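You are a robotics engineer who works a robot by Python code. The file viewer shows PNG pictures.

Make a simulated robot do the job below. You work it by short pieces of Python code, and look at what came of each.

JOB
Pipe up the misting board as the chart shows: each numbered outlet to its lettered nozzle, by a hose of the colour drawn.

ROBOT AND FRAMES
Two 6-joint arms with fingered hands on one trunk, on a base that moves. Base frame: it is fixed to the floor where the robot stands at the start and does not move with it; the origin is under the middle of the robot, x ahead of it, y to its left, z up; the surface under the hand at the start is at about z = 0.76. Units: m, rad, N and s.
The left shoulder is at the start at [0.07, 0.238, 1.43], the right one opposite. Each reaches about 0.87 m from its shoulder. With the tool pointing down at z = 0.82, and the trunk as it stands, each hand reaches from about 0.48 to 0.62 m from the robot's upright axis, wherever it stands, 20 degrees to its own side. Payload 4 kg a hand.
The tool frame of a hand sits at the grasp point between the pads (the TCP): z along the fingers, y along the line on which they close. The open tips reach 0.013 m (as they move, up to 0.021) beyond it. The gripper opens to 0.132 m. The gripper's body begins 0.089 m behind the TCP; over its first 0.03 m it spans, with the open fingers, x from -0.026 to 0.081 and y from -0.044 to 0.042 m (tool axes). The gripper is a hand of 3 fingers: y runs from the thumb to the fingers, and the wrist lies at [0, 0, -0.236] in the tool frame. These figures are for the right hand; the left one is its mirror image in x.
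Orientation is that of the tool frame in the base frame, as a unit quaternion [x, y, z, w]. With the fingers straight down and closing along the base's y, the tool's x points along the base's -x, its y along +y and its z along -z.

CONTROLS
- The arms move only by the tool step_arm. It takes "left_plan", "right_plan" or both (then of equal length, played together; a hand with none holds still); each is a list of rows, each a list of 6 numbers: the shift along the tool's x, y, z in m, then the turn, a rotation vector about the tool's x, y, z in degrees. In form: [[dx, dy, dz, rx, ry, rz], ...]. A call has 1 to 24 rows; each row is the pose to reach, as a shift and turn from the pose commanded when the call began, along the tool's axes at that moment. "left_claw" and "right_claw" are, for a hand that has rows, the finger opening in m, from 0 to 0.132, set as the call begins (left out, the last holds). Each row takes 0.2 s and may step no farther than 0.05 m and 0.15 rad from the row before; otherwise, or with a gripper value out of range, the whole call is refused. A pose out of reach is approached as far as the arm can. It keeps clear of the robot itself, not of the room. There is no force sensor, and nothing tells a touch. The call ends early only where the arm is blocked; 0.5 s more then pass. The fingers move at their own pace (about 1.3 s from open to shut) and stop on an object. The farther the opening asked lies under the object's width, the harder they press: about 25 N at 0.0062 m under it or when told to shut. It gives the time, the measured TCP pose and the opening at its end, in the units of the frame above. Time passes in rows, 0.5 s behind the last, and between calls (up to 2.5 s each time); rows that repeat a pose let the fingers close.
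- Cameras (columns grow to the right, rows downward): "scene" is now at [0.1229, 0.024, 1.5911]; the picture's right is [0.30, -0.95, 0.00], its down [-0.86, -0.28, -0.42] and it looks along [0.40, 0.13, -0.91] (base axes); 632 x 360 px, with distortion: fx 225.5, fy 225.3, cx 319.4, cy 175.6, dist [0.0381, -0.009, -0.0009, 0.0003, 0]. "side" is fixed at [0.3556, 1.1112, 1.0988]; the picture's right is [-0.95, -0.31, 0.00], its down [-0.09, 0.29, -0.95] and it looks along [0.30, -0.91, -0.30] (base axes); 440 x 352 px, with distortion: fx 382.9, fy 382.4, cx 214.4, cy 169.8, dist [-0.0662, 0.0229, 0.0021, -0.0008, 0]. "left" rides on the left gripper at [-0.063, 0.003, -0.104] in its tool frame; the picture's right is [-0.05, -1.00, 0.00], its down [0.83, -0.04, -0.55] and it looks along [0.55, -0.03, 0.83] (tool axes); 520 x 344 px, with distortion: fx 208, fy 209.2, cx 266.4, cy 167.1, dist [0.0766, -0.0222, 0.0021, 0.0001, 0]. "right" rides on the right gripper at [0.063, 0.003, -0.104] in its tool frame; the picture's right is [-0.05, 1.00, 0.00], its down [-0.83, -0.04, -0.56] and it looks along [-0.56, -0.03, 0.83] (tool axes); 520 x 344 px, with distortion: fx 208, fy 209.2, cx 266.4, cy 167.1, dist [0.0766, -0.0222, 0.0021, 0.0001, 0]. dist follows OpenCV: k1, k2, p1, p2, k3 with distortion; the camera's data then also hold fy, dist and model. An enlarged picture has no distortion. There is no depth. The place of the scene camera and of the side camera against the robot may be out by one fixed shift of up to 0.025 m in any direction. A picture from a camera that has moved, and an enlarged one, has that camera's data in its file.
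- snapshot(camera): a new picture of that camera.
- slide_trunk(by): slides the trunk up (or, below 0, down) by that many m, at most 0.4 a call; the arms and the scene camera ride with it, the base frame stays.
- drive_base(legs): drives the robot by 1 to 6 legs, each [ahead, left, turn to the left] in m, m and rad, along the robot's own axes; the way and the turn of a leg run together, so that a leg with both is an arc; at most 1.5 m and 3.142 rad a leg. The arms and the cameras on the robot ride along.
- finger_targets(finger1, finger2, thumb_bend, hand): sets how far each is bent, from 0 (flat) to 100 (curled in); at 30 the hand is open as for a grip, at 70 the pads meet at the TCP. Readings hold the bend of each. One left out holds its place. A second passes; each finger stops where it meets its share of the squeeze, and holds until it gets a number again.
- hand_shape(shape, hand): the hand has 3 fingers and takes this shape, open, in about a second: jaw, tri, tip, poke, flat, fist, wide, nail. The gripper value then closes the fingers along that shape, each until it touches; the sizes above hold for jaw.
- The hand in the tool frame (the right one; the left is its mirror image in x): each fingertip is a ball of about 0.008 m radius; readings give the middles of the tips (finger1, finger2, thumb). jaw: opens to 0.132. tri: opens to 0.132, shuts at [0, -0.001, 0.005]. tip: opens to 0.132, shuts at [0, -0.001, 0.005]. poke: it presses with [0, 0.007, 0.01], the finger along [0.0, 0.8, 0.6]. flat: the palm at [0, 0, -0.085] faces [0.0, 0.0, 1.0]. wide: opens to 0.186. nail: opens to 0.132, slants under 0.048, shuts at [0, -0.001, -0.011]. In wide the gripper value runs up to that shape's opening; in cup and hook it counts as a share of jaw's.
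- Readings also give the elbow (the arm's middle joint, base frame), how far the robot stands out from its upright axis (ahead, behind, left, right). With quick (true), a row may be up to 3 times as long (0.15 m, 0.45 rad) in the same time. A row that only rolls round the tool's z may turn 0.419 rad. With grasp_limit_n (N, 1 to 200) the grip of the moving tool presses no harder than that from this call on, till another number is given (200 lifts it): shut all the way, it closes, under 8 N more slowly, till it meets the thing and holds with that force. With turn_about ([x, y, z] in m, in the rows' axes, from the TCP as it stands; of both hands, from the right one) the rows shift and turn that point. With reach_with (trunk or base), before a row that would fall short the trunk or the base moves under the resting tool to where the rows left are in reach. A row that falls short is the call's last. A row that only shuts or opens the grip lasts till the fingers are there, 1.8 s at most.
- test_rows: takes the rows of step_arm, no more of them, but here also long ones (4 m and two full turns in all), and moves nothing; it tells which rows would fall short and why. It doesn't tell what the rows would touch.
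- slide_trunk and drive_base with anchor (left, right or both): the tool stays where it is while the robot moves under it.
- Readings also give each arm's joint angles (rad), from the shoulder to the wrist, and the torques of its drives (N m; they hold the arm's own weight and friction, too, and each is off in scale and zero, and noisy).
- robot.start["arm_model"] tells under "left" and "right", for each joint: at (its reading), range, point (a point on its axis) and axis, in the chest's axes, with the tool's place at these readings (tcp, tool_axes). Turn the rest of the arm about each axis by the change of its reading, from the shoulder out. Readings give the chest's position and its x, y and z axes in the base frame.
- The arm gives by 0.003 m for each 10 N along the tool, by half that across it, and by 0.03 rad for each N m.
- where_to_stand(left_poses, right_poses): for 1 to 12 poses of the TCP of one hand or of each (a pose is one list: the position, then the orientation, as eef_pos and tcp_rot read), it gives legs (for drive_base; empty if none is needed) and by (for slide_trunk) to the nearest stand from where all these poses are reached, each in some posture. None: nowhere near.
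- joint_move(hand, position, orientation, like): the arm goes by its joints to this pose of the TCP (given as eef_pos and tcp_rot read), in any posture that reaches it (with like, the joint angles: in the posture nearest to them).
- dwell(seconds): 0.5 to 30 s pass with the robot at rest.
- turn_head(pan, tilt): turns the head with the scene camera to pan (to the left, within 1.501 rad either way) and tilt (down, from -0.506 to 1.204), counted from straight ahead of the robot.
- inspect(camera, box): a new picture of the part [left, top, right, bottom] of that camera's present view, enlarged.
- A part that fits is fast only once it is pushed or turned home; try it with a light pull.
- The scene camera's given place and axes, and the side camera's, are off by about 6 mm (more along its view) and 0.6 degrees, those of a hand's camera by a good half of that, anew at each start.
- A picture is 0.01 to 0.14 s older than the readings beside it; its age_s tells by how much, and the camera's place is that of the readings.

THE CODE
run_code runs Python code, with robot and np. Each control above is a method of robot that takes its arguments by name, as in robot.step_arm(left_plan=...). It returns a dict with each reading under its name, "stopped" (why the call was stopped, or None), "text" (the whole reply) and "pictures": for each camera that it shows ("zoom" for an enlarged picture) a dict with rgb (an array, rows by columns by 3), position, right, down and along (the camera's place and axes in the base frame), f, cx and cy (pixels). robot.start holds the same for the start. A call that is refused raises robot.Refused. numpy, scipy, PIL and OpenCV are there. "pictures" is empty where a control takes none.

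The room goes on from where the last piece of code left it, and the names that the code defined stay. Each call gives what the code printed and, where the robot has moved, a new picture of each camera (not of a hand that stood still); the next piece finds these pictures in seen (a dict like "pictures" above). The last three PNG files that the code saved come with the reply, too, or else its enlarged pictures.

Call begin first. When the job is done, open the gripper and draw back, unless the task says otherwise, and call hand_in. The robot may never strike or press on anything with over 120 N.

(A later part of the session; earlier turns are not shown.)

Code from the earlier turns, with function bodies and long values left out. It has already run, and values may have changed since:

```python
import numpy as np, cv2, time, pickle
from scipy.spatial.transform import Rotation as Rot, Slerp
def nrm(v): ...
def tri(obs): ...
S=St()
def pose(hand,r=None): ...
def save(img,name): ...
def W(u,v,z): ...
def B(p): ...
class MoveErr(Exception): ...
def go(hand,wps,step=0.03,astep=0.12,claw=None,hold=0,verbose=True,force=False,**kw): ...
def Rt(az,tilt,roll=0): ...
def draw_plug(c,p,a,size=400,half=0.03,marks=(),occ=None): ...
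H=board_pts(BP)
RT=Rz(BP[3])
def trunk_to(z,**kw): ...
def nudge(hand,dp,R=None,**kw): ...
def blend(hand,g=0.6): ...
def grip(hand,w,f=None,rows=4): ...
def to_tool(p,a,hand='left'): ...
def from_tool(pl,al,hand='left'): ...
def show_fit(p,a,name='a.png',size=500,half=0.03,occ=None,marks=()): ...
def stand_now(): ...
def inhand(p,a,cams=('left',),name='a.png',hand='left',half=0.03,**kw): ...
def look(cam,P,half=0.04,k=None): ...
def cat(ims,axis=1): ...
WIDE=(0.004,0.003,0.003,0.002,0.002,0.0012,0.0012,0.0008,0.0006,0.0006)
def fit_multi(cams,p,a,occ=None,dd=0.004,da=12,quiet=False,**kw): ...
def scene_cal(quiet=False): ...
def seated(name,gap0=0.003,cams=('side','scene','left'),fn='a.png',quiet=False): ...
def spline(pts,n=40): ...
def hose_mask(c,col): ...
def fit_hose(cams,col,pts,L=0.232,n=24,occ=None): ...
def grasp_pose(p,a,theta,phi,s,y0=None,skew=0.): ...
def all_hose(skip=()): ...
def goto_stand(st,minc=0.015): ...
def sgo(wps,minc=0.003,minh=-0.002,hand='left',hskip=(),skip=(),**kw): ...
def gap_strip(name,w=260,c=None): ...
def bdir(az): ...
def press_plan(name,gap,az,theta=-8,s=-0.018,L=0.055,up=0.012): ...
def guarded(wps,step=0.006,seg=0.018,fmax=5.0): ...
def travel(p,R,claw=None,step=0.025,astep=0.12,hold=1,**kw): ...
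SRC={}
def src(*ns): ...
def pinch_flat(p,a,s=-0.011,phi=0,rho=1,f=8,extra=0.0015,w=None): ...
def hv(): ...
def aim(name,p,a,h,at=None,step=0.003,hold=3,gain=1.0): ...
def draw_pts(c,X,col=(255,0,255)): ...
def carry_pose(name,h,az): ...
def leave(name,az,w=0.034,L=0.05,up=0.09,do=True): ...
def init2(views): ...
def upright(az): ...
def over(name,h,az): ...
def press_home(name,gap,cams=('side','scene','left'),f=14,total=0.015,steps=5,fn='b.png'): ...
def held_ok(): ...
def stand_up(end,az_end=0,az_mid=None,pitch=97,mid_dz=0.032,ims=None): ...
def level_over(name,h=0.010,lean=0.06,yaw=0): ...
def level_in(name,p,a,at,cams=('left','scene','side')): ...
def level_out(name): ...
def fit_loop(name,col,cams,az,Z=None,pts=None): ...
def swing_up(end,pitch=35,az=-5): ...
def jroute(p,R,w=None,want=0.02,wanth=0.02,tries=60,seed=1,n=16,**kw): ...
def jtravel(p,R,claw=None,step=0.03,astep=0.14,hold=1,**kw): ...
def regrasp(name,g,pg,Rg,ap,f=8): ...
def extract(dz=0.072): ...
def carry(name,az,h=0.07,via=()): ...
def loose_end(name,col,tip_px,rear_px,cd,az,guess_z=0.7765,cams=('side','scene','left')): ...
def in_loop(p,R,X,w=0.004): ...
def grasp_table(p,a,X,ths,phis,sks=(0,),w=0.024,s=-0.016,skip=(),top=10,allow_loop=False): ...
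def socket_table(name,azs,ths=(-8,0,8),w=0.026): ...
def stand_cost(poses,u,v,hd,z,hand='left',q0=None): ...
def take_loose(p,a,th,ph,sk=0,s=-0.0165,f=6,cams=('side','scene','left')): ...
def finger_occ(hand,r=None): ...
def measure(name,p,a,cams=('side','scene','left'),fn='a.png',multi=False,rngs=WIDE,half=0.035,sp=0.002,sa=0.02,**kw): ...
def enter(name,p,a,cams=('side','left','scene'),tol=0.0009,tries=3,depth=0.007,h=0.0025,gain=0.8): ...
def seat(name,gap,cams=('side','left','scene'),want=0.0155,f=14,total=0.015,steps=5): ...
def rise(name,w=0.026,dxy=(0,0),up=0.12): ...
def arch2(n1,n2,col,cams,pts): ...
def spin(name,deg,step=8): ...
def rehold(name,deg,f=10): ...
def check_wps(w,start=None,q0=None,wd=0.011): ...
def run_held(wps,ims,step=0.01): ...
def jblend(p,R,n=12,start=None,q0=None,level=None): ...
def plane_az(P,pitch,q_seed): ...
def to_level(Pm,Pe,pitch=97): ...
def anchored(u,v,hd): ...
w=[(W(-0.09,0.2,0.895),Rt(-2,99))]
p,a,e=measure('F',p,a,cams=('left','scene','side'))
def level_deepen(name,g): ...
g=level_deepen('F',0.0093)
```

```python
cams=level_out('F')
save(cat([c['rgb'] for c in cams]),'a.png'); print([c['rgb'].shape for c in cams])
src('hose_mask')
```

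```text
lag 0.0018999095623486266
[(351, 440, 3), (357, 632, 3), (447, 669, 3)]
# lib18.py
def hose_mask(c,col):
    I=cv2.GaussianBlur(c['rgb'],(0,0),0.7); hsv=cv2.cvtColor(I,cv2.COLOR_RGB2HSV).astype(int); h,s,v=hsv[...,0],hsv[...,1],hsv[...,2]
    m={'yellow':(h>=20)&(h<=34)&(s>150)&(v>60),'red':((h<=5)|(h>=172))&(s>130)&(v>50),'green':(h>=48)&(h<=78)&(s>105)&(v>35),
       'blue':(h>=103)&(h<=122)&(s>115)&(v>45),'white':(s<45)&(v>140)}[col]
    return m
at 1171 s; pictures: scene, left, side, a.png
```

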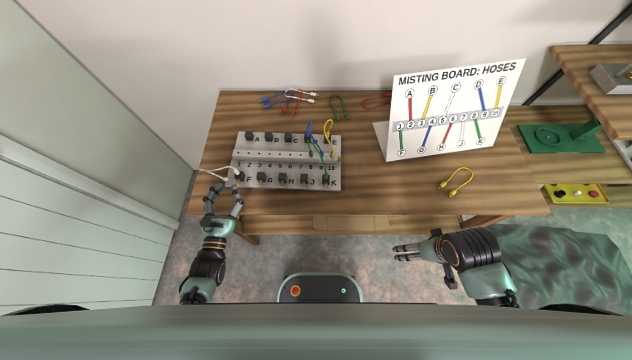

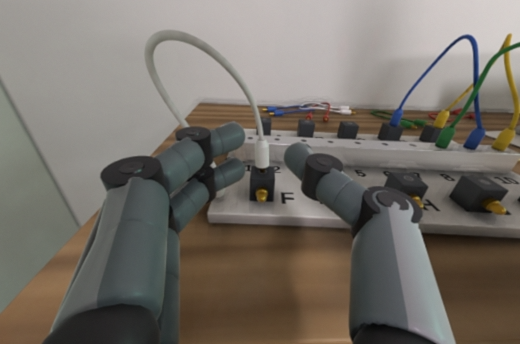

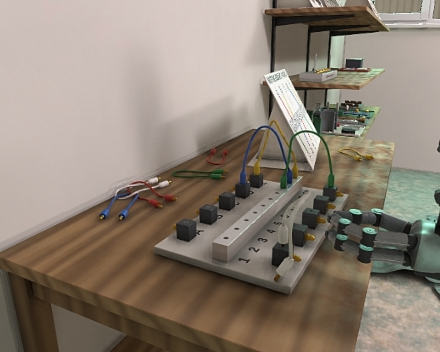

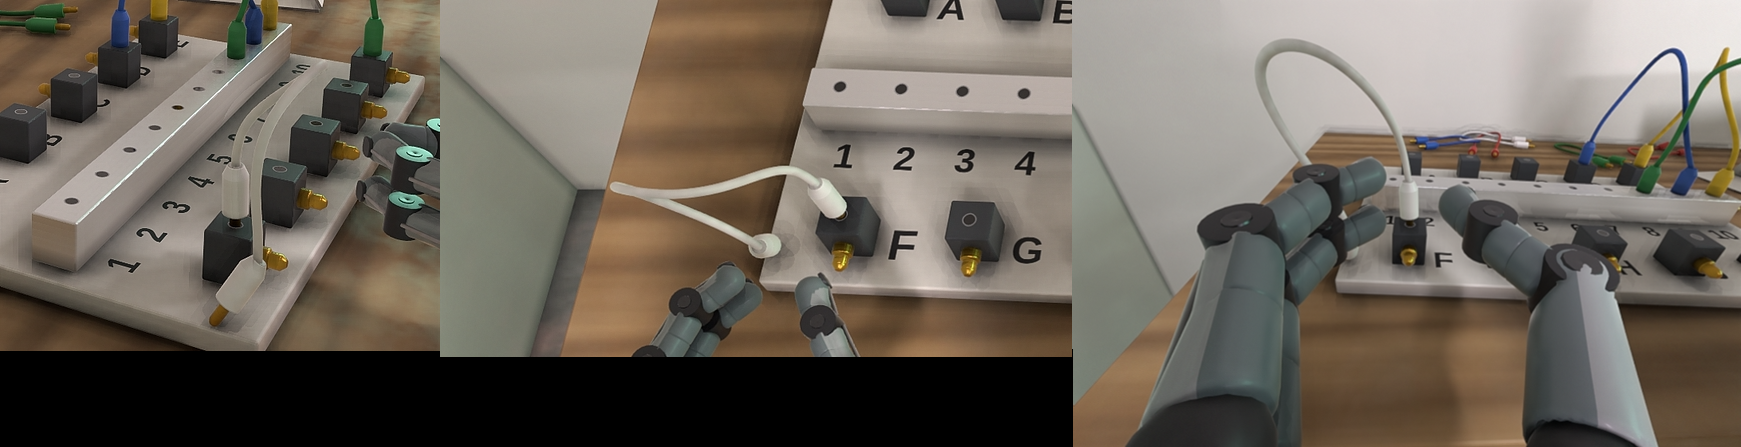

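```python
def nominal_F(name='F'):
    h=H[name]; return spline([h+RT@np.array(x) for x in[(0,0,0.034),(-0.004,0.012,0.075),(-0.03,0.05,0.11),(-0.035,0.083,0.09),(-0.022,0.06,0.035),(-0.015,0.04,0.0)]],48)
def station_regrasp(name,g,st,az=-80,theta=-8):
    HOSES['cur']=nominal_F(name); p0,R0=S.cmd['left']; b=B(p0)
    sgo((W(-0.24,b[1]-0.01,0.93),R0),step=0.025,verbose=False)
    if st[3]>stand_now()[3]+0.005: trunk_to(st[3])
    pg,Rg,ap=press_plan(name,g,az,theta=theta)
    jtravel(W(-0.17,b[1]-0.02,0.985),Rt(-15,35),claw=0.028,hold=0)
    goto_stand(st); travel(ap[0][0]-[0,0,0.02],Rg); scene_cal(quiet=True)
    regrasp(name,g,pg,Rg,ap)
station_regrasp('F',g,(-0.55,-0.38,0,1.38))
```

```text
chest z 1.3789
jroute try 0 clear 131.6 hoses 39.0 qc 1.22 [-0.34  0.5   0.    2.31  0.45 -1.28  1.66]
left B [-0.1702  0.1626  0.9833] err mm [-0.2  1.1 -1.7] deg [-0.16 -0.05 -0.11] w 0.0272 q [-0.35  0.51  0.    2.32  0.45 -1.27  1.66]
base B [-0.5482 -0.3803] hd 0.6
route try 0 clear 125.0 hoses 54.3 qc 0.00 [ 0.23  0.67  0.    1.54  0.52 -1.78  0.07]
left B [-0.0907  0.1175  0.9476] err mm [-0.8 -3.3  1.4] deg [-0.15  0.11  0.08] w 0.0273 q [ 0.22  0.68  0.    1.55  0.54 -1.78  0.08]
clear 16.1 hoses 8.9 qc 0.0
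  off [5.8 0.4 1.1] [(36, 49)]
  off [-0.2  0.9  0.8] [(37, 51)]
  off [-0.3 -0.5 -0.3] [(37, 51)]
grip 0.0042 [69.0, 68.0, 69.0] [[-12.8, 10.4, 5.0], [12.1, 11.1, 4.3], [0.0, -9.2, 4.1]]
F gap mm 7.59 axis [-0.071 -0.084 -0.994] xy [1.1 0.7] [(23, 34), (8, 26), (24, 29)]
[-5.5  1.2 21.9] [-0.2093 -0.0792  0.9746]
at 1191 s; pictures: scene, right, left, side, a.png
```

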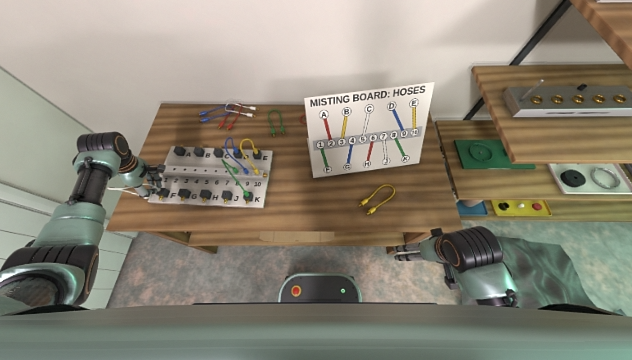

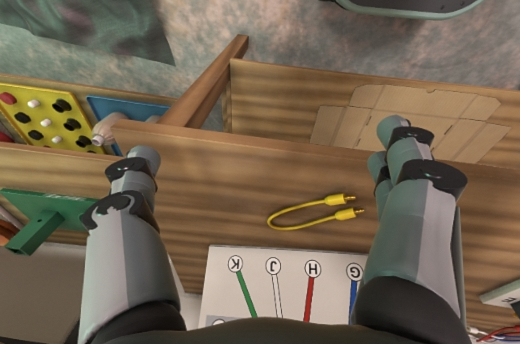

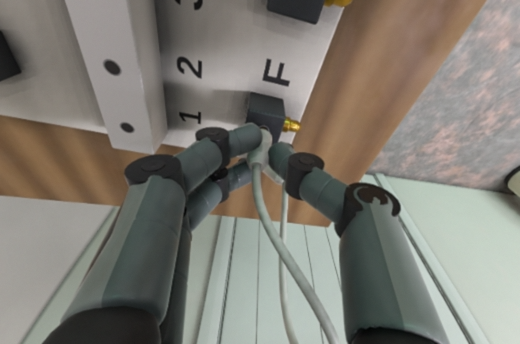

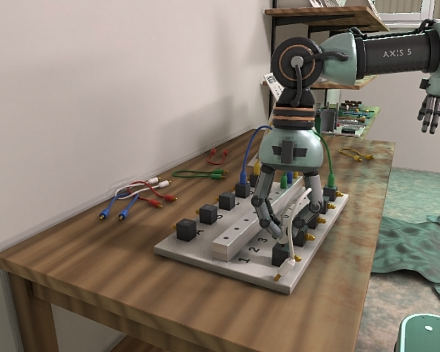

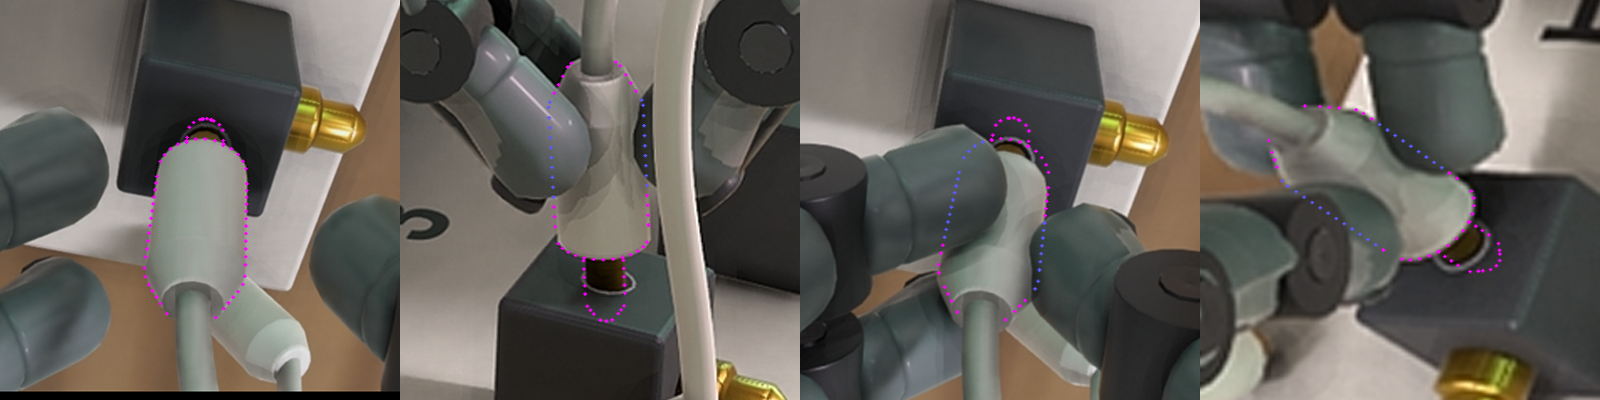

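```python
p,a=extract(); show_fit(p,a,'b.png',size=330,occ=finger_occ('left'))
nudge('left',[0,0,0],hold=6,verbose=False)
P=p+RT@np.array([-0.01,0.03,0.0]); cd,cs_=look('side',P,0.075),look('scene',P,0.075); save(cat([cd['rgb'],cs_['rgb']]),'a.png')
```

```text
plug B [-0.0935  0.1764  0.8844] axis [-0.067 -0.086 -0.994] inl [(39, 53), (28, 36), (42, 44)] shift [[-0.1, 0.1], [0.1, -0.1]]
tool p [-3.3  2.2 22.8] a [-0.2115 -0.075   0.9745] theta 13.0 z at x=0: 7.6
tips s [-16.  -22.  -18.1] r [14.8 13.3 12.8]
at 1197 s; pictures: scene, left, side, b.png, a.png
```

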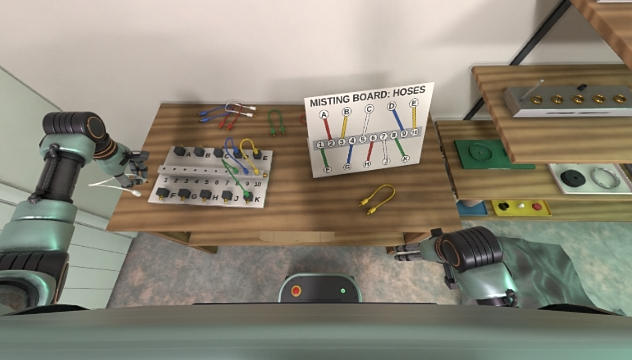

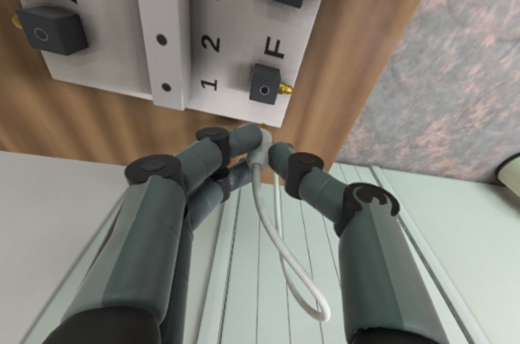

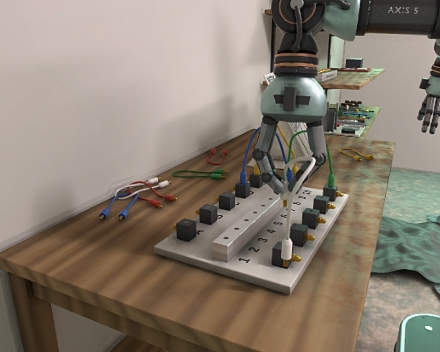

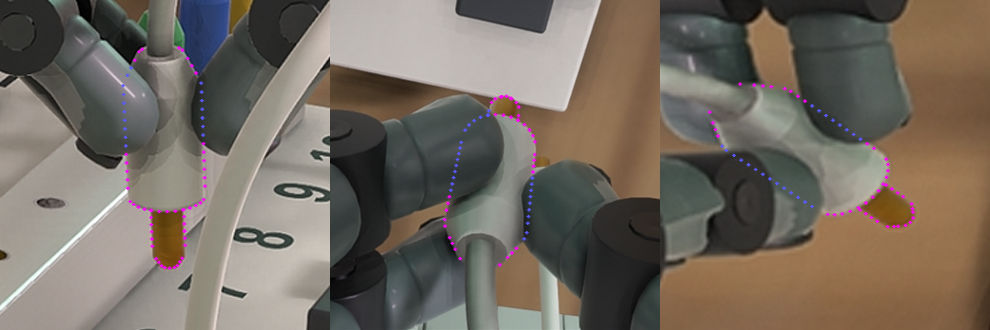

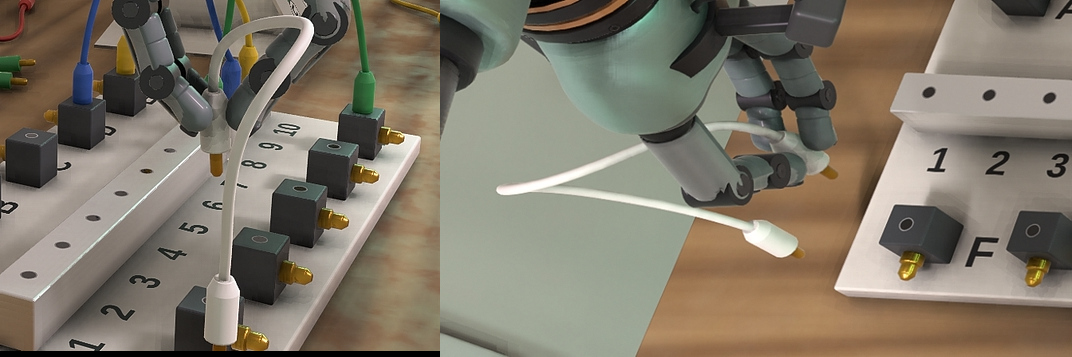

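```python
q2=tri([(cd,(220,342)),(cs_,(790-440,246))]); qa=tri([(cd,(306,25)),(cs_,(503-440,190))]); print(q2[1],qa[1])
for q in (q2[0],qa[0]):
    d=(q-p)@RT; print(np.round(d*1000),round(np.degrees(np.arctan2(d[1],d[0]))))
for az in (-150,-165,180,165):
    print(az,[(round(float(clearance(*carry_pose('J',h,az),0.006)[0])*1000),round(float(hose_clear(*carry_pose('J',h,az),all_hose(),0.006))*1000)) for h in (0.07,0.01,-0.014)])
print(np.round(stand_cost([carry_pose('J',0.07,-170),carry_pose('J',-0.014,-170)],*stand_now())[1],2))
```

```text
[0.0005, 0.0005] [0.0015, 0.0015]
[-21.  53. -67.] 112
[-53.  72.  82.] 126
-150 [(85, 22), (30, 11), (6, 15)]
-165 [(86, 22), (30, 12), (6, 19)]
180 [(89, 24), (30, 15), (6, 20)]
165 [(90, 27), (30, 21), (7, 24)]
[[-0.08  0.45  0.    1.94  0.48 -1.6  -1.28]
 [-0.09  0.34  0.    1.71  0.38 -1.38 -1.41]]
at 1197 s; pictures: none, as the robot has not moved
```

```python
def carry(name,az,h=0.088,via=(),bias=(0.007,-0.005),hb=0.03):
    """bias: along and to the left of the arch's heading, for the landing of the free end"""
    d=-bdir(az); n=np.cross([0,0,1.],d); off=d*bias[0]+n*bias[1]
    P0,R=carry_pose(name,h,az); P1,_=carry_pose(name,hb,az); P2,_=carry_pose(name,0.011,az); pc,Rc=S.cmd['left']
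    w=[(np.r_[pc[:2],max(pc[2],P0[2])],Rc)]+list(via)+[(P0+off,R)]
    r=check_wps(w+[(P1+off,R),(P2,R),carry_pose(name,-0.014,az)],wd=0.006)
    if r['c']<0.001 or r['qc']>=50: raise MoveErr('bad path')
    go('left',w,step=0.02,astep=0.08,hold=10,verbose=False)
    go('left',[(P1+off,R),(P2,R)],step=0.007,hold=3,verbose=False)
    p,a=from_tool(S.pl,S.al); return measure(name,p,a,cams=('side','left','scene'),fn=None)
p,a,e=carry('J',-175,via=[(W(-0.11,0.07,0.93),carry_pose('J',0.09,-150)[1])])
save(cat([look(k,H['J']+RT@np.array([0.03,0.015,0.04]),0.08)['rgb'] for k in('side','scene')]),'b.png')
g,p,a=enter('J',p,a,depth=0.007)
```

```text
clear 6.2 hoses 4.4 qc 0.0 [-0.08  0.35  0.    1.69  0.41 -1.39 -1.5 ]
tip-hole mm [ 0.15 -3.37 11.96] axis [ 0.029 -0.01 ] vs hand [ 0.8 -1.   0.9] [(37, 43), (22, 37)] [2, 1, 5]
tip-hole mm [ 0.23 -0.35  1.76] axis [ 0.01  -0.009] vs hand [ 0.5 -0.7  0.1] [(39, 44), (32, 39)] [2, 1, 4]
lag change 1.7 gap by the hand 8.7 [[-12.4, 9.6, 4.5], [12.5, 9.9, 5.5], [0.0, -9.2, 4.1]]
at 1211 s; pictures: scene, left, side, b.png, a.png
```

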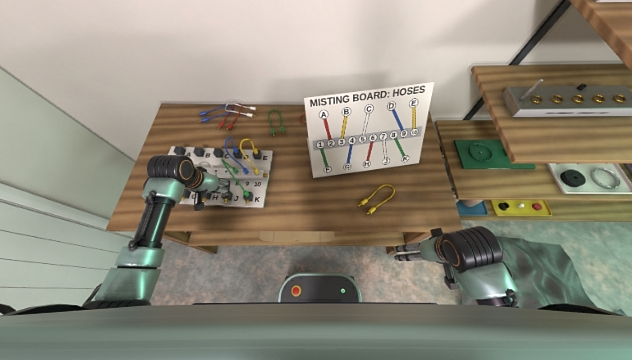

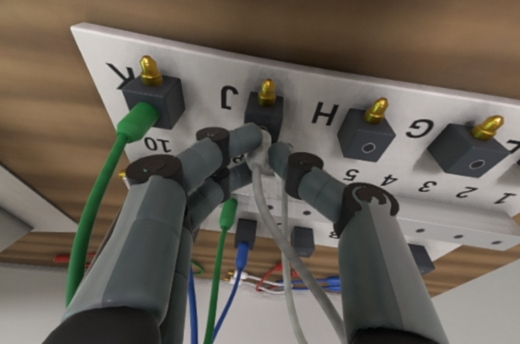

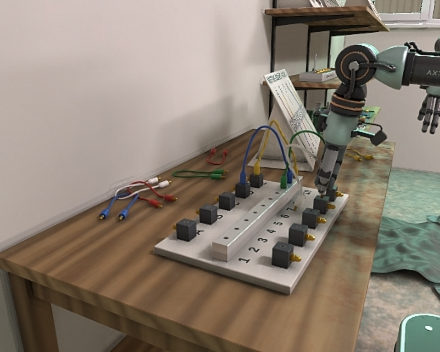

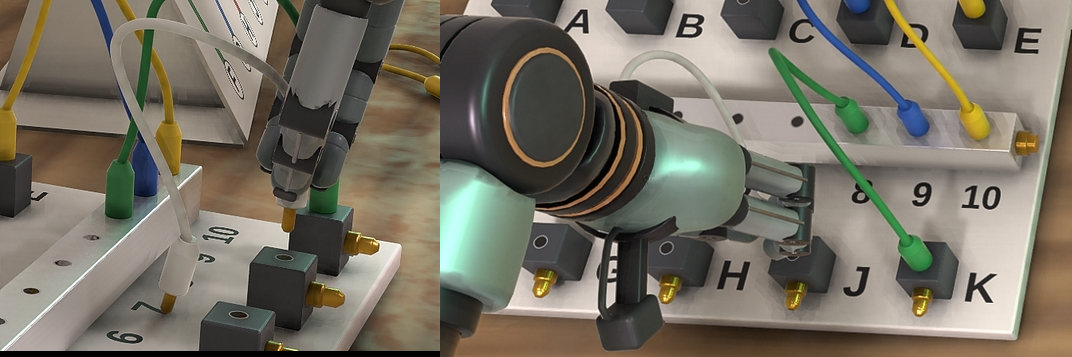

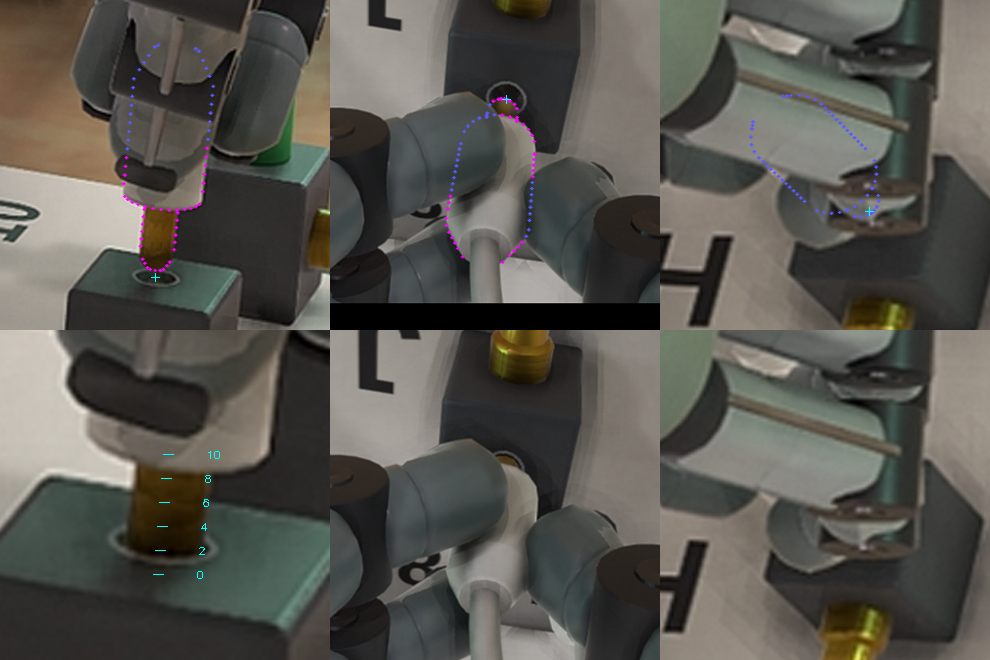

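```python
seat('J',0.009,total=0.018,steps=6)
```

```text
tips above top [21.5 25.3 23.1] lag 1.5
grip 0.0036 [69.0, 69.0, 70.0] [[-12.4, 9.6, 4.5], [12.2, 9.9, 4.4], [0.8, -9.2, 3.5]]
  down -0.6 mm  F [ 0.1  0.2 -3.4] [[-12.4, 9.6, 4.5], [12.2, 9.9, 4.4], [0.0, -8.0, 3.1]]
  down 0.1 mm  F [ 2.6 -1.  -7.1] [[-12.4, 9.6, 4.5], [12.2, 9.9, 4.4], [0.0, -8.0, 3.1]]
  down 2.3 mm  F [  1.4  -1.1 -10.4] [[-12.4, 9.6, 4.5], [12.2, 9.9, 4.4], [0.0, -8.0, 3.1]]
  down 6.3 mm  F [ 2.6 -1.  -9.5] [[-12.4, 9.6, 4.5], [12.2, 9.9, 4.4], [0.0, -8.0, 3.1]]
  down 7.2 mm  F [  2.7  -1.6 -14.2] [[-12.2, 8.8, 3.9], [12.5, 9.0, 4.8], [-0.5, -8.7, 3.4]]
  down 7.7 mm  F [  3.7  -1.9 -18.6] [[-13.1, 9.5, 4.0], [12.5, 9.0, 4.8], [-0.5, -8.7, 3.4]]
lag 11.3 tips above top [13.6 17.7 15.6]
at 1220 s; pictures: scene, left, side, b.png
```

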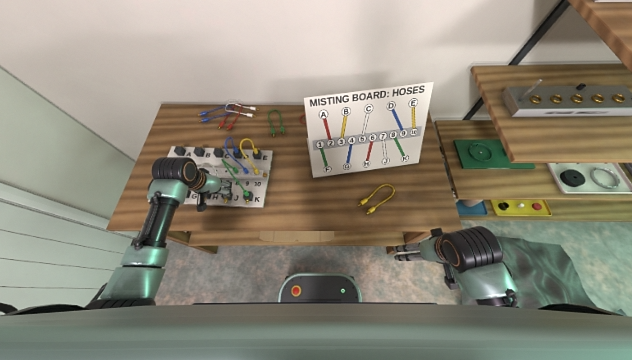

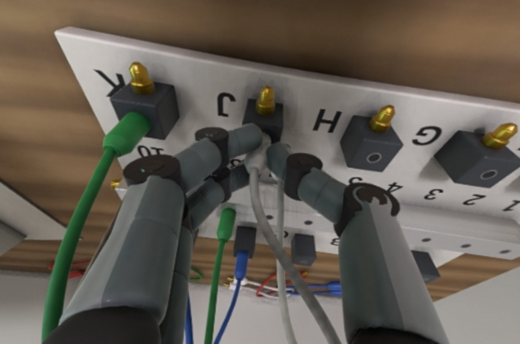

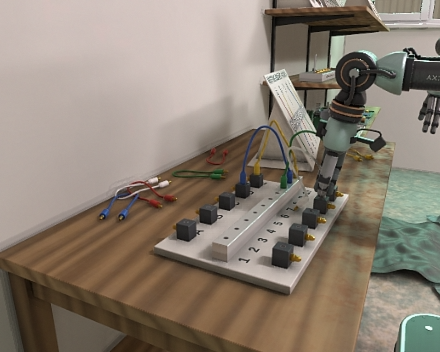

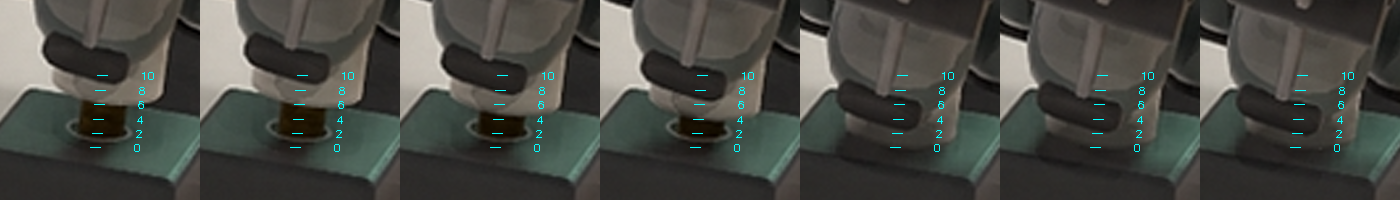

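```python
_=leave('J',-175,up=0.11)
def lean(R,deg):
    """tip the hand's fingers toward the back"""
    return Rot.from_rotvec(RT[:,1]*np.radians(-deg)).as_matrix()@R
HOSES['cur']=spline([H['J']+RT@np.array(x) for x in[(0,0,0.028),(0.008,0.003,0.07),(0.045,0.03,0.105),(0.075,0.035,0.08),(0.06,0.015,0.035),(0.04,0.01,0.005)]],48)
travel(W(-0.06,0.08,0.96),lean(Rt(55,0),8),claw=0.024,hold=3)
P=H['J']+RT@np.array([0.035,0.015,0.045]); cd,cs_,cl=look('side',P,0.08),look('scene',P,0.08),look('left',P,0.1)
save(cat([cd['rgb'],cs_['rgb'],cl['rgb'],gap_strip('J',200)]),'a.png'); print(cd['rgb'].shape,cs_['rgb'].shape)
```

```text
grip 0.035 [60.0, 60.0, 60.0] [[-12.2, 25.0, 4.9], [12.3, 25.5, 5.7], [0.0, -26.0, 4.3]]
leave clear 16.5 hoses 16.6 qc 0.0
lag 0.0016525200866860641
lag 0.0016881943016133917
route try 0 clear 95.0 hoses 32.1 qc 0.00 [ 0.2   0.7   0.    1.59  0.71 -1.65  2.54]
left B [-0.0591  0.0789  0.9606] err mm [ 0.9 -1.1  0.6] deg [ 0.09 -0.02 -0.07] w 0.0235 q [ 0.19  0.71  0.    1.62  0.72 -1.66  2.55]
(351, 440, 3) (357, 632, 3)
at 1239 s; pictures: scene, left, side, a.png
```

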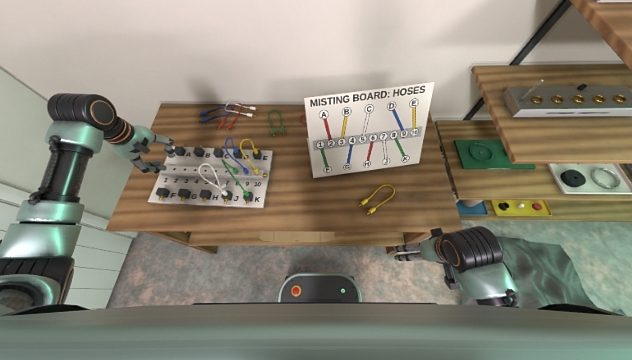

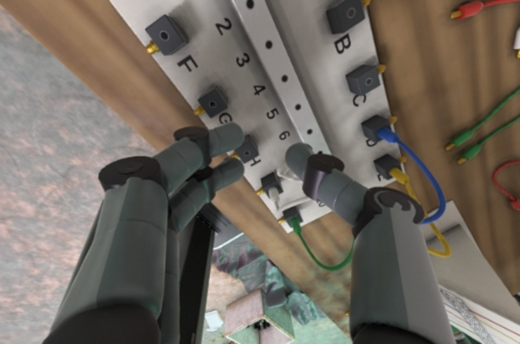

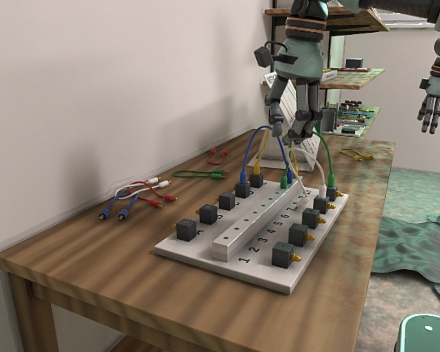

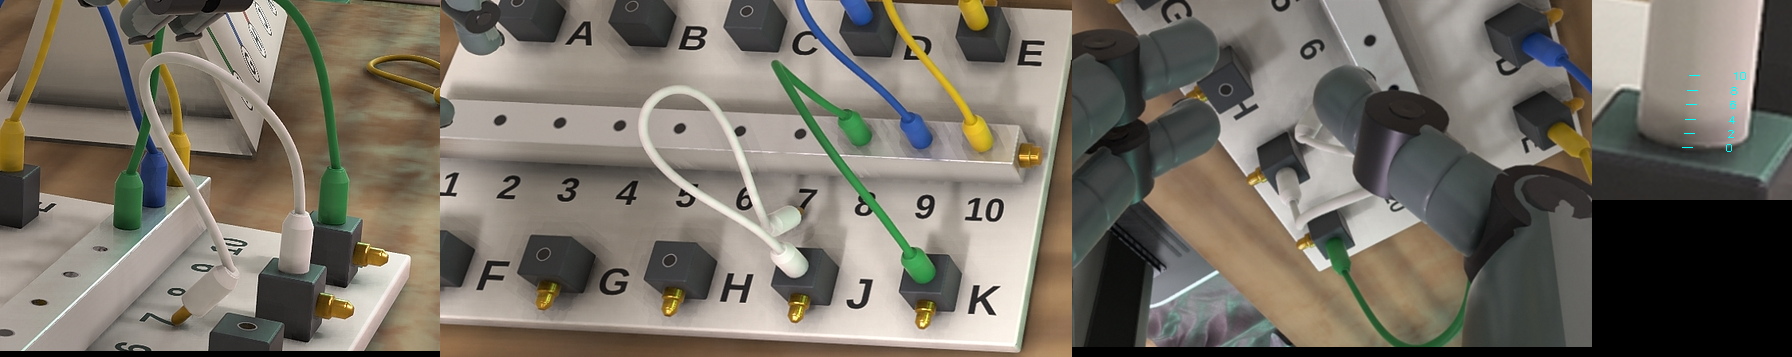

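```python
_hose_mask0=hose_mask
def hose_mask(c,col): return c['mask'] if 'mask' in c else _hose_mask0(c,col)
def traced(c,px,dx=0,dy=0):
    P=np.array(px,float)-[dx,dy]; P=spline(np.c_[P,np.zeros(len(P))],80)[:,:2]; m=np.zeros(c['rgb'].shape[:2],np.uint8)
    cv2.polylines(m,[np.round(P).astype(np.int32)],False,1,6); c=dict(c); c['mask']=m>0; c['poly']=P; return c
def fit_traced(A,Z,cs):
    pts=[A]+[tri([(c,c['poly'][k]) for c in cs])[0] for k in(16,32,48,64)]+[Z]
    X=fit_hose(cs,'white',pts,occ=[(np.zeros(3),0.001)]); print(np.round(B(X[::6]),3).tolist()); return X
p2,a2=init2([(cd,(173,323),(235,272)),(cs_,(803-440,210),(772-440,227))])
oc=finger_occ('left'); cs=[look(k,p2,0.03) for k in('side','scene')]
p2,a2=fit_multi(cs,p2,a2,occ=oc,dd=0.002,da=8,shift=0.0008); im=cat([draw_plug(c_,p2,a2,330,occ=oc) for c_ in S.fc])
cs=[traced(cd,[(301,210),(293,150),(250,90),(185,58),(150,68),(146,100),(180,180),(235,272)]),traced(cs_,[(783,252),(720,215),(665,165),(645,120),(670,92),(710,105),(745,165),(772,227)],440)]
cur=fit_traced(H['J']+[0,0,0.028],p2-a2*0.028,cs); HOSES.pop('cur',None)
save(cat([im]+[draw_pts(c,cur) for c in cs]),'a.png')
G_=grasp_table(p2,a2,cur,(-30,-20,-10,0,10,20),range(-36,37,9),sks=(0,10,-10),w=0.024,top=8)
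socket_table('7',(-60,-45,-35,-25,-15))
```

```text
score 3.67 plug B [-0.0647 -0.0328  0.7872] axis [ 0.629 -0.084 -0.773] inl [(51, 68), (38, 60)] shift [[0.0, 0.2]]
[[-0.106, -0.052, 0.834], [-0.105, -0.039, 0.863], [-0.096, -0.023, 0.888], [-0.079, -0.007, 0.908], [-0.05, -0.006, 0.91], [-0.041, -0.019, 0.885], [-0.052, -0.026, 0.857], [-0.068, -0.03, 0.831]]
0 th -10 phi 18 skew -10 clear 4.8 own 4.3 others 32.4 loop 0 z [ 0.44  0.02 -0.9 ] y [-0.32  0.94 -0.14]
1 th -10 phi 9 skew -10 clear 4.4 own 3.5 others 30.9 loop 0 z [ 0.46  0.05 -0.89] y [-0.2   0.98 -0.05]
2 th 0 phi 36 skew -10 clear 2.1 own 6.7 others 32.9 loop 0 z [ 0.54  0.05 -0.84] y [-0.56  0.77 -0.31]
3 th 0 phi 27 skew -10 clear 1.8 own 4.6 others 34.8 loop 0 z [ 0.56  0.07 -0.83] y [-0.46  0.86 -0.24]
4 th 0 phi 18 skew -10 clear 2.4 own 2.1 others 32.4 loop 0 z [ 0.58  0.08 -0.81] y [-0.35  0.93 -0.16]
5 th -20 phi 0 skew -10 clear 3.9 own -4.5 others 21.2 loop 0 z [ 0.32  0.07 -0.94] y [-0.06  1.    0.06]
6 th -20 phi 9 skew -10 clear 4.7 own -5.2 others 24.8 loop 0 z [ 0.3   0.02 -0.95] y [-0.18  0.98 -0.04]
7 th -20 phi 18 skew -10 clear 5.0 own -5.6 others 29.6 loop 0 z [ 0.29 -0.04 -0.96] y [-0.3   0.95 -0.13]
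-60 [(-8, 9, -7), (0, 8, 3), (8, 6, 7)]
-45 [(-8, 9, -12), (0, 8, -4), (8, 6, 3)]
-35 [(-8, 6, -9), (0, 7, -6), (8, 6, 3)]
-25 [(-8, 1, -6), (0, 3, -11), (8, 4, -1)]
-15 [(-8, -2, -11), (0, -1, -9), (8, 0, -6)]
at 1239 s; pictures: a.png
```

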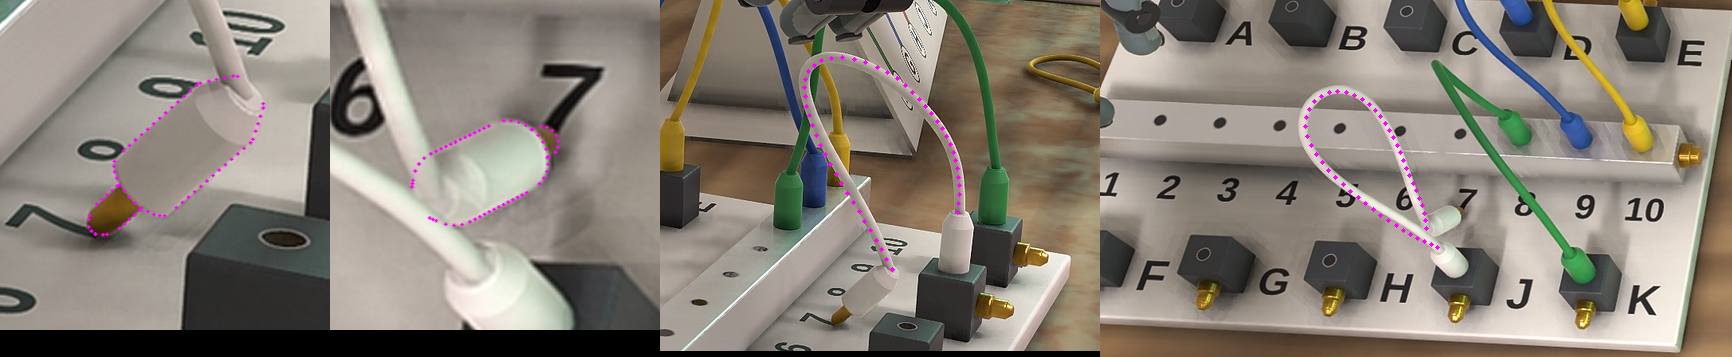

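```python
G_=grasp_table(p2,a2,cur,(-12,-8,-4,0,4),range(10,46,5),sks=(0,-3,-6),w=0.024,top=6,s=-0.0165)
o=G_[0]; pg,Rg=o[7:9]; p7,R7,_=press_plan('7',0,-52,theta=0)
ps=[(pg-Rg[:,2]*0.08,Rg),(pg,Rg),(p7+[0,0,0.07],Rt(20,0)),(p7+[0,0,0.07],R7),(p7,R7)]
c,qs=stand_cost(ps,*stand_now()); print(c,np.round(qs,2))
```

```text
0 th -12 phi 20 skew -6 clear 3.1 own 2.4 others 40.3 loop 0 z [ 0.43 -0.07 -0.9 ] y [-0.31  0.92 -0.22]
1 th -8 phi 20 skew -6 clear 2.5 own 2.8 others 38.7 loop 0 z [ 0.49 -0.04 -0.87] y [-0.32  0.92 -0.23]
2 th -8 phi 15 skew -6 clear 2.7 own 2.1 others 36.7 loop 0 z [ 0.49 -0.03 -0.87] y [-0.25  0.95 -0.18]
3 th -12 phi 15 skew -6 clear 2.4 own 3.0 others 38.1 loop 0 z [ 0.44 -0.05 -0.9 ] y [-0.25  0.95 -0.17]
4 th -12 phi 10 skew -6 clear 2.0 own 3.4 others 35.9 loop 0 z [ 0.44 -0.03 -0.9 ] y [-0.18  0.98 -0.12]
5 th -4 phi 15 skew -6 clear 2.7 own -0.1 others 35.5 loop 0 z [ 0.55 -0.01 -0.83] y [-0.26  0.95 -0.18]
1.7607655463546894e-06 [[-0.29  0.57  0.    1.92  0.53 -1.13  2.12]
 [-0.14  0.37  0.    1.6   0.45 -1.01  1.91]
 [ 0.39  0.25  0.    1.37  0.23 -1.76  1.86]
 [ 0.39  0.25  0.    1.37  0.23 -1.76  0.56]
 [ 0.39  0.21  0.    1.15  0.2  -1.55  0.52]]
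at 1239 s; pictures: none, as the robot has not moved
```

```python
th,ph,sk=-6,20,-6
pg,Rg=grasp_pose(p2,a2,th,ph,-0.0165,skew=sk); HOSES['cur']=cur
travel(pg-Rg[:,2]*0.085,Rg,claw=0.024,hold=2); HOSES.pop('cur')
p,a=take_loose(p2,a2,th,ph,sk,cams=('side','left'))
```

```text
route try 39 clear 34.0 hoses 7.9 qc 0.00 [-0.37  0.55  0.    1.97  0.42 -1.    2.19]
left B [-0.1215 -0.0314  0.8788] err mm [-0.8 -0.3  1.7] deg [-0.12  0.15  0.01] w 0.0235 q [-0.38  0.56  0.    1.98  0.43 -1.01  2.2 ]
plug B [-0.0619 -0.0367  0.7873] axis [ 0.608  0.066 -0.791] inl [(9, 44), (8, 60)] shift [[0.0, -0.1]]
off [-2.2 -6.2  2.4] [-0.1414  0.0446  0.9889]
plug B [-0.0634 -0.0287  0.7914] axis [ 0.583  0.257 -0.77 ] inl [(6, 28), (6, 51)] shift [[-0.0, -0.1]]
off [-1.4  3.2 -3.8] [-0.2067  0.2237  0.9525]
Traceback (most recent call last):
  File "code213", line 4, in <module>
    p,a=take_loose(p2,a2,th,ph,sk,cams=('side','left'))
        ~~~~~~~~~~^^^^^^^^^^^^^^^^^^^^^^^^^^^^^^^^^^^^^
  File "code175", line 11, in take_loose
    if np.linalg.norm(off)>0.004: save(cat(ims),'a.png'); raise MoveErr('not centred')
                                                          ^^^^^^^^^^^^^^^^^^^^^^^^^^^^
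MoveErr: not centred
at 1249 s; pictures: scene, left, side, a.png
```

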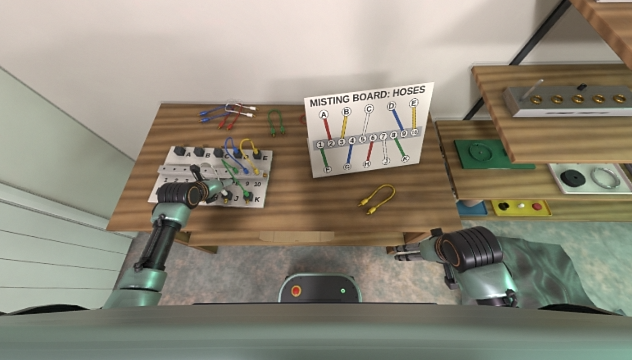

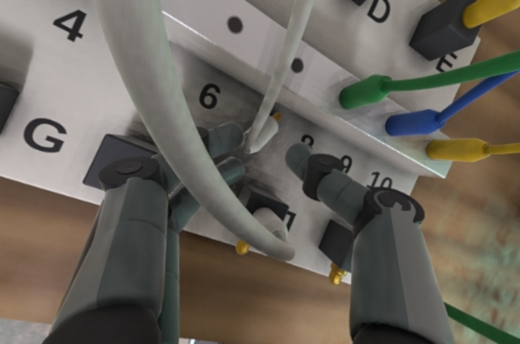

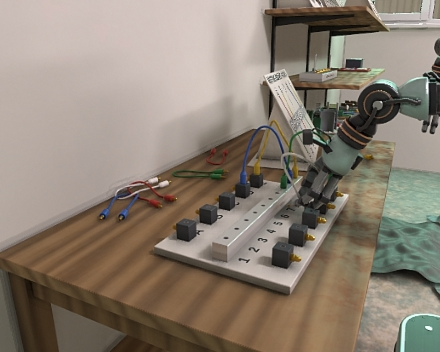

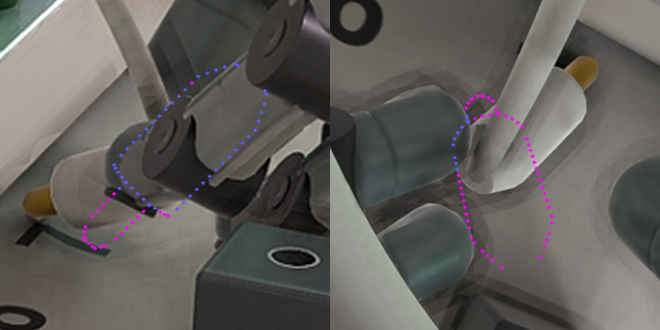

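```python
P=H['J']+RT@np.array([0.02,0.015,0.05]); i0=look('side',P,0.085)['rgb']; i1=look('scene',P,0.085)['rgb']
p0,R0=S.cmd['left']; print(guarded((p0-R0[:,2]*0.08,R0),step=0.01,seg=0.027)); nudge('left',[0,0,0],hold=3,verbose=False)
cd,cs_,cl=look('side',P,0.085),look('scene',P,0.085),look('left',p2,0.06)
save(cat([cat([i0,i1]),cat([cd['rgb'],cs_['rgb'],cl['rgb']])],0),'a.png')
```

```text
0.0015050822282359484
at 1253 s; pictures: scene, left, side, a.png
```

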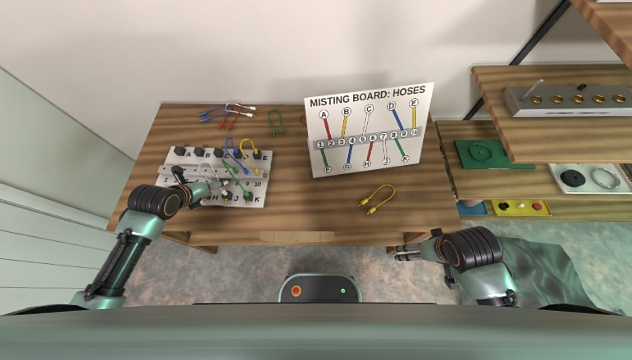

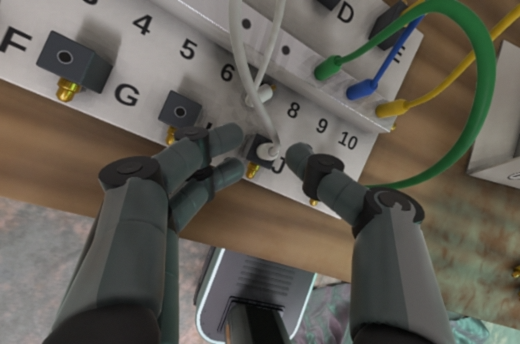

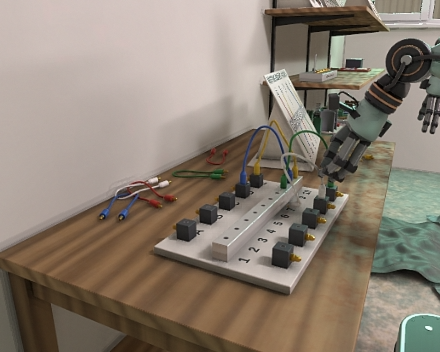

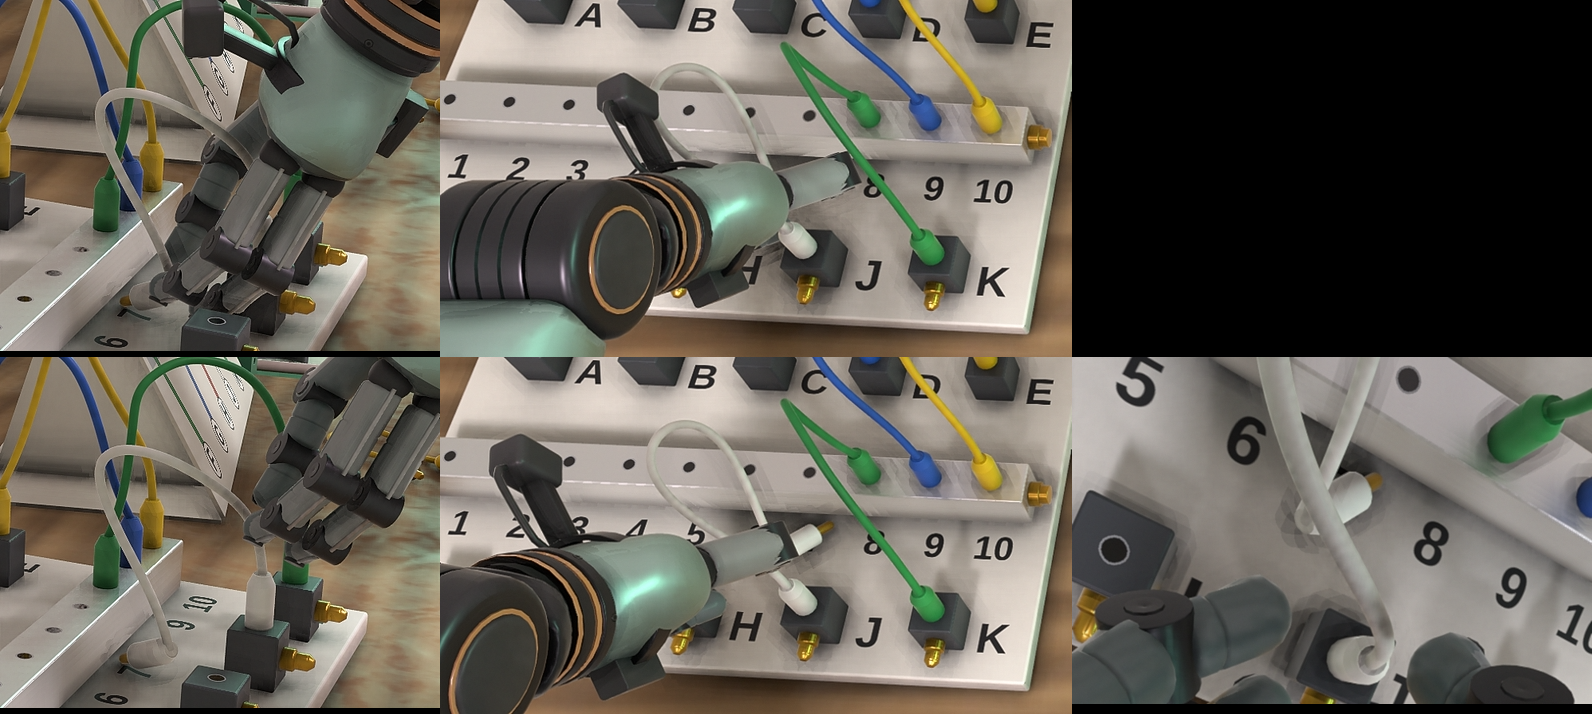

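```python
print(sorted(SRC.keys()) if isinstance(SRC,dict) else type(SRC))
print({k:np.round(B(v),4).tolist() for k,v in H.items()})
```

```text
['MoveErr', 'Q', 'R_ins', 'Rx', 'Ry', 'Rz', 'St', 'align', 'all_hose', 'arm_spheres', 'base', 'base_ok', 'bdir', 'best_approach', 'blend', 'board_pts', 'bundle', 'camD', 'camK', 'camR', 'cam_now', 'cat', 'centre_seated', 'chart_dist', 'check', 'chest', 'chest_at', 'clearance', 'corr', 'crop', 'draw_plug', 'drive_to', 'errz', 'eval_path', 'feat', 'find_edges', 'find_hole', 'find_stand', 'finger_occ', 'fit_hose', 'fit_multi', 'fit_plug', 'fit_score', 'fix_cam', 'fk', 'fkw', 'flat_grasp', 'force', 'frame', 'from_tool', 'gap_strip', 'go', 'goto_stand', 'grasp_R', 'grasp_pose', 'grip', 'guarded', 'hand_spheres', 'hi', 'hole_cal', 'holes_in', 'hose_clear', 'hose_mask', 'ik', 'ik_best', 'init_flat', 'jac', 'jpath', 'likeness', 'locate_board', 'look', 'lying', 'mark', 'measure', 'nrm', 'nudge', 'occluded', 'on_hole', 'onz', 'path_clear', 'plan_ok', 'plug_contour', 'plug_pts', 'pose', 'pp', 'press', 'press_plan', 'proj', 'qcost', 'rank_grasps', 'ray', 'rectify', 'ref_cols', 'rel', 'ride_clear', 'route', 'rows_for', 'save', 'scene_cal', 'search_grasp', 'seated', 'servo', 'set_board', 'set_mount', 'sgo', 'show', 'show_fit', 'side_clear', 'snap', 'spline', 'stand_cost', 'stand_now', 'sync', 'table_grasp', 'tau', 'tips', 'tipsmm', 'to_tool', 'travel', 'tri', 'unload', 'upd', 'wide', 'world_dist', 'zoom']
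{'1': [-0.0063, 0.1911, 0.8061], '2': [-0.008, 0.1532, 0.8061], '3': [-0.0098, 0.1152, 0.8061], '4': [-0.0115, 0.0773, 0.8061], '5': [-0.0133, 0.0393, 0.8061], '6': [-0.015, 0.0013, 0.8061], '7': [-0.0168, -0.0366, 0.8061], '8': [-0.0185, -0.0746, 0.8061], '9': [-0.0203, -0.1125, 0.8061], '10': [-0.022, -0.1505, 0.8061], 'A': [0.0808, 0.1681, 0.8061], 'B': [0.0773, 0.0922, 0.8061], 'C': [0.0738, 0.0163, 0.8061], 'D': [0.0703, -0.0596, 0.8061], 'E': [0.0668, -0.1356, 0.8061], 'F': [-0.095, 0.1762, 0.8061], 'G': [-0.0985, 0.1003, 0.8061], 'H': [-0.102, 0.0244, 0.8061], 'J': [-0.1055, -0.0515, 0.8061], 'K': [-0.109, -0.1275, 0.8061]}
at 1253 s; pictures: none, as the robot has not moved
```

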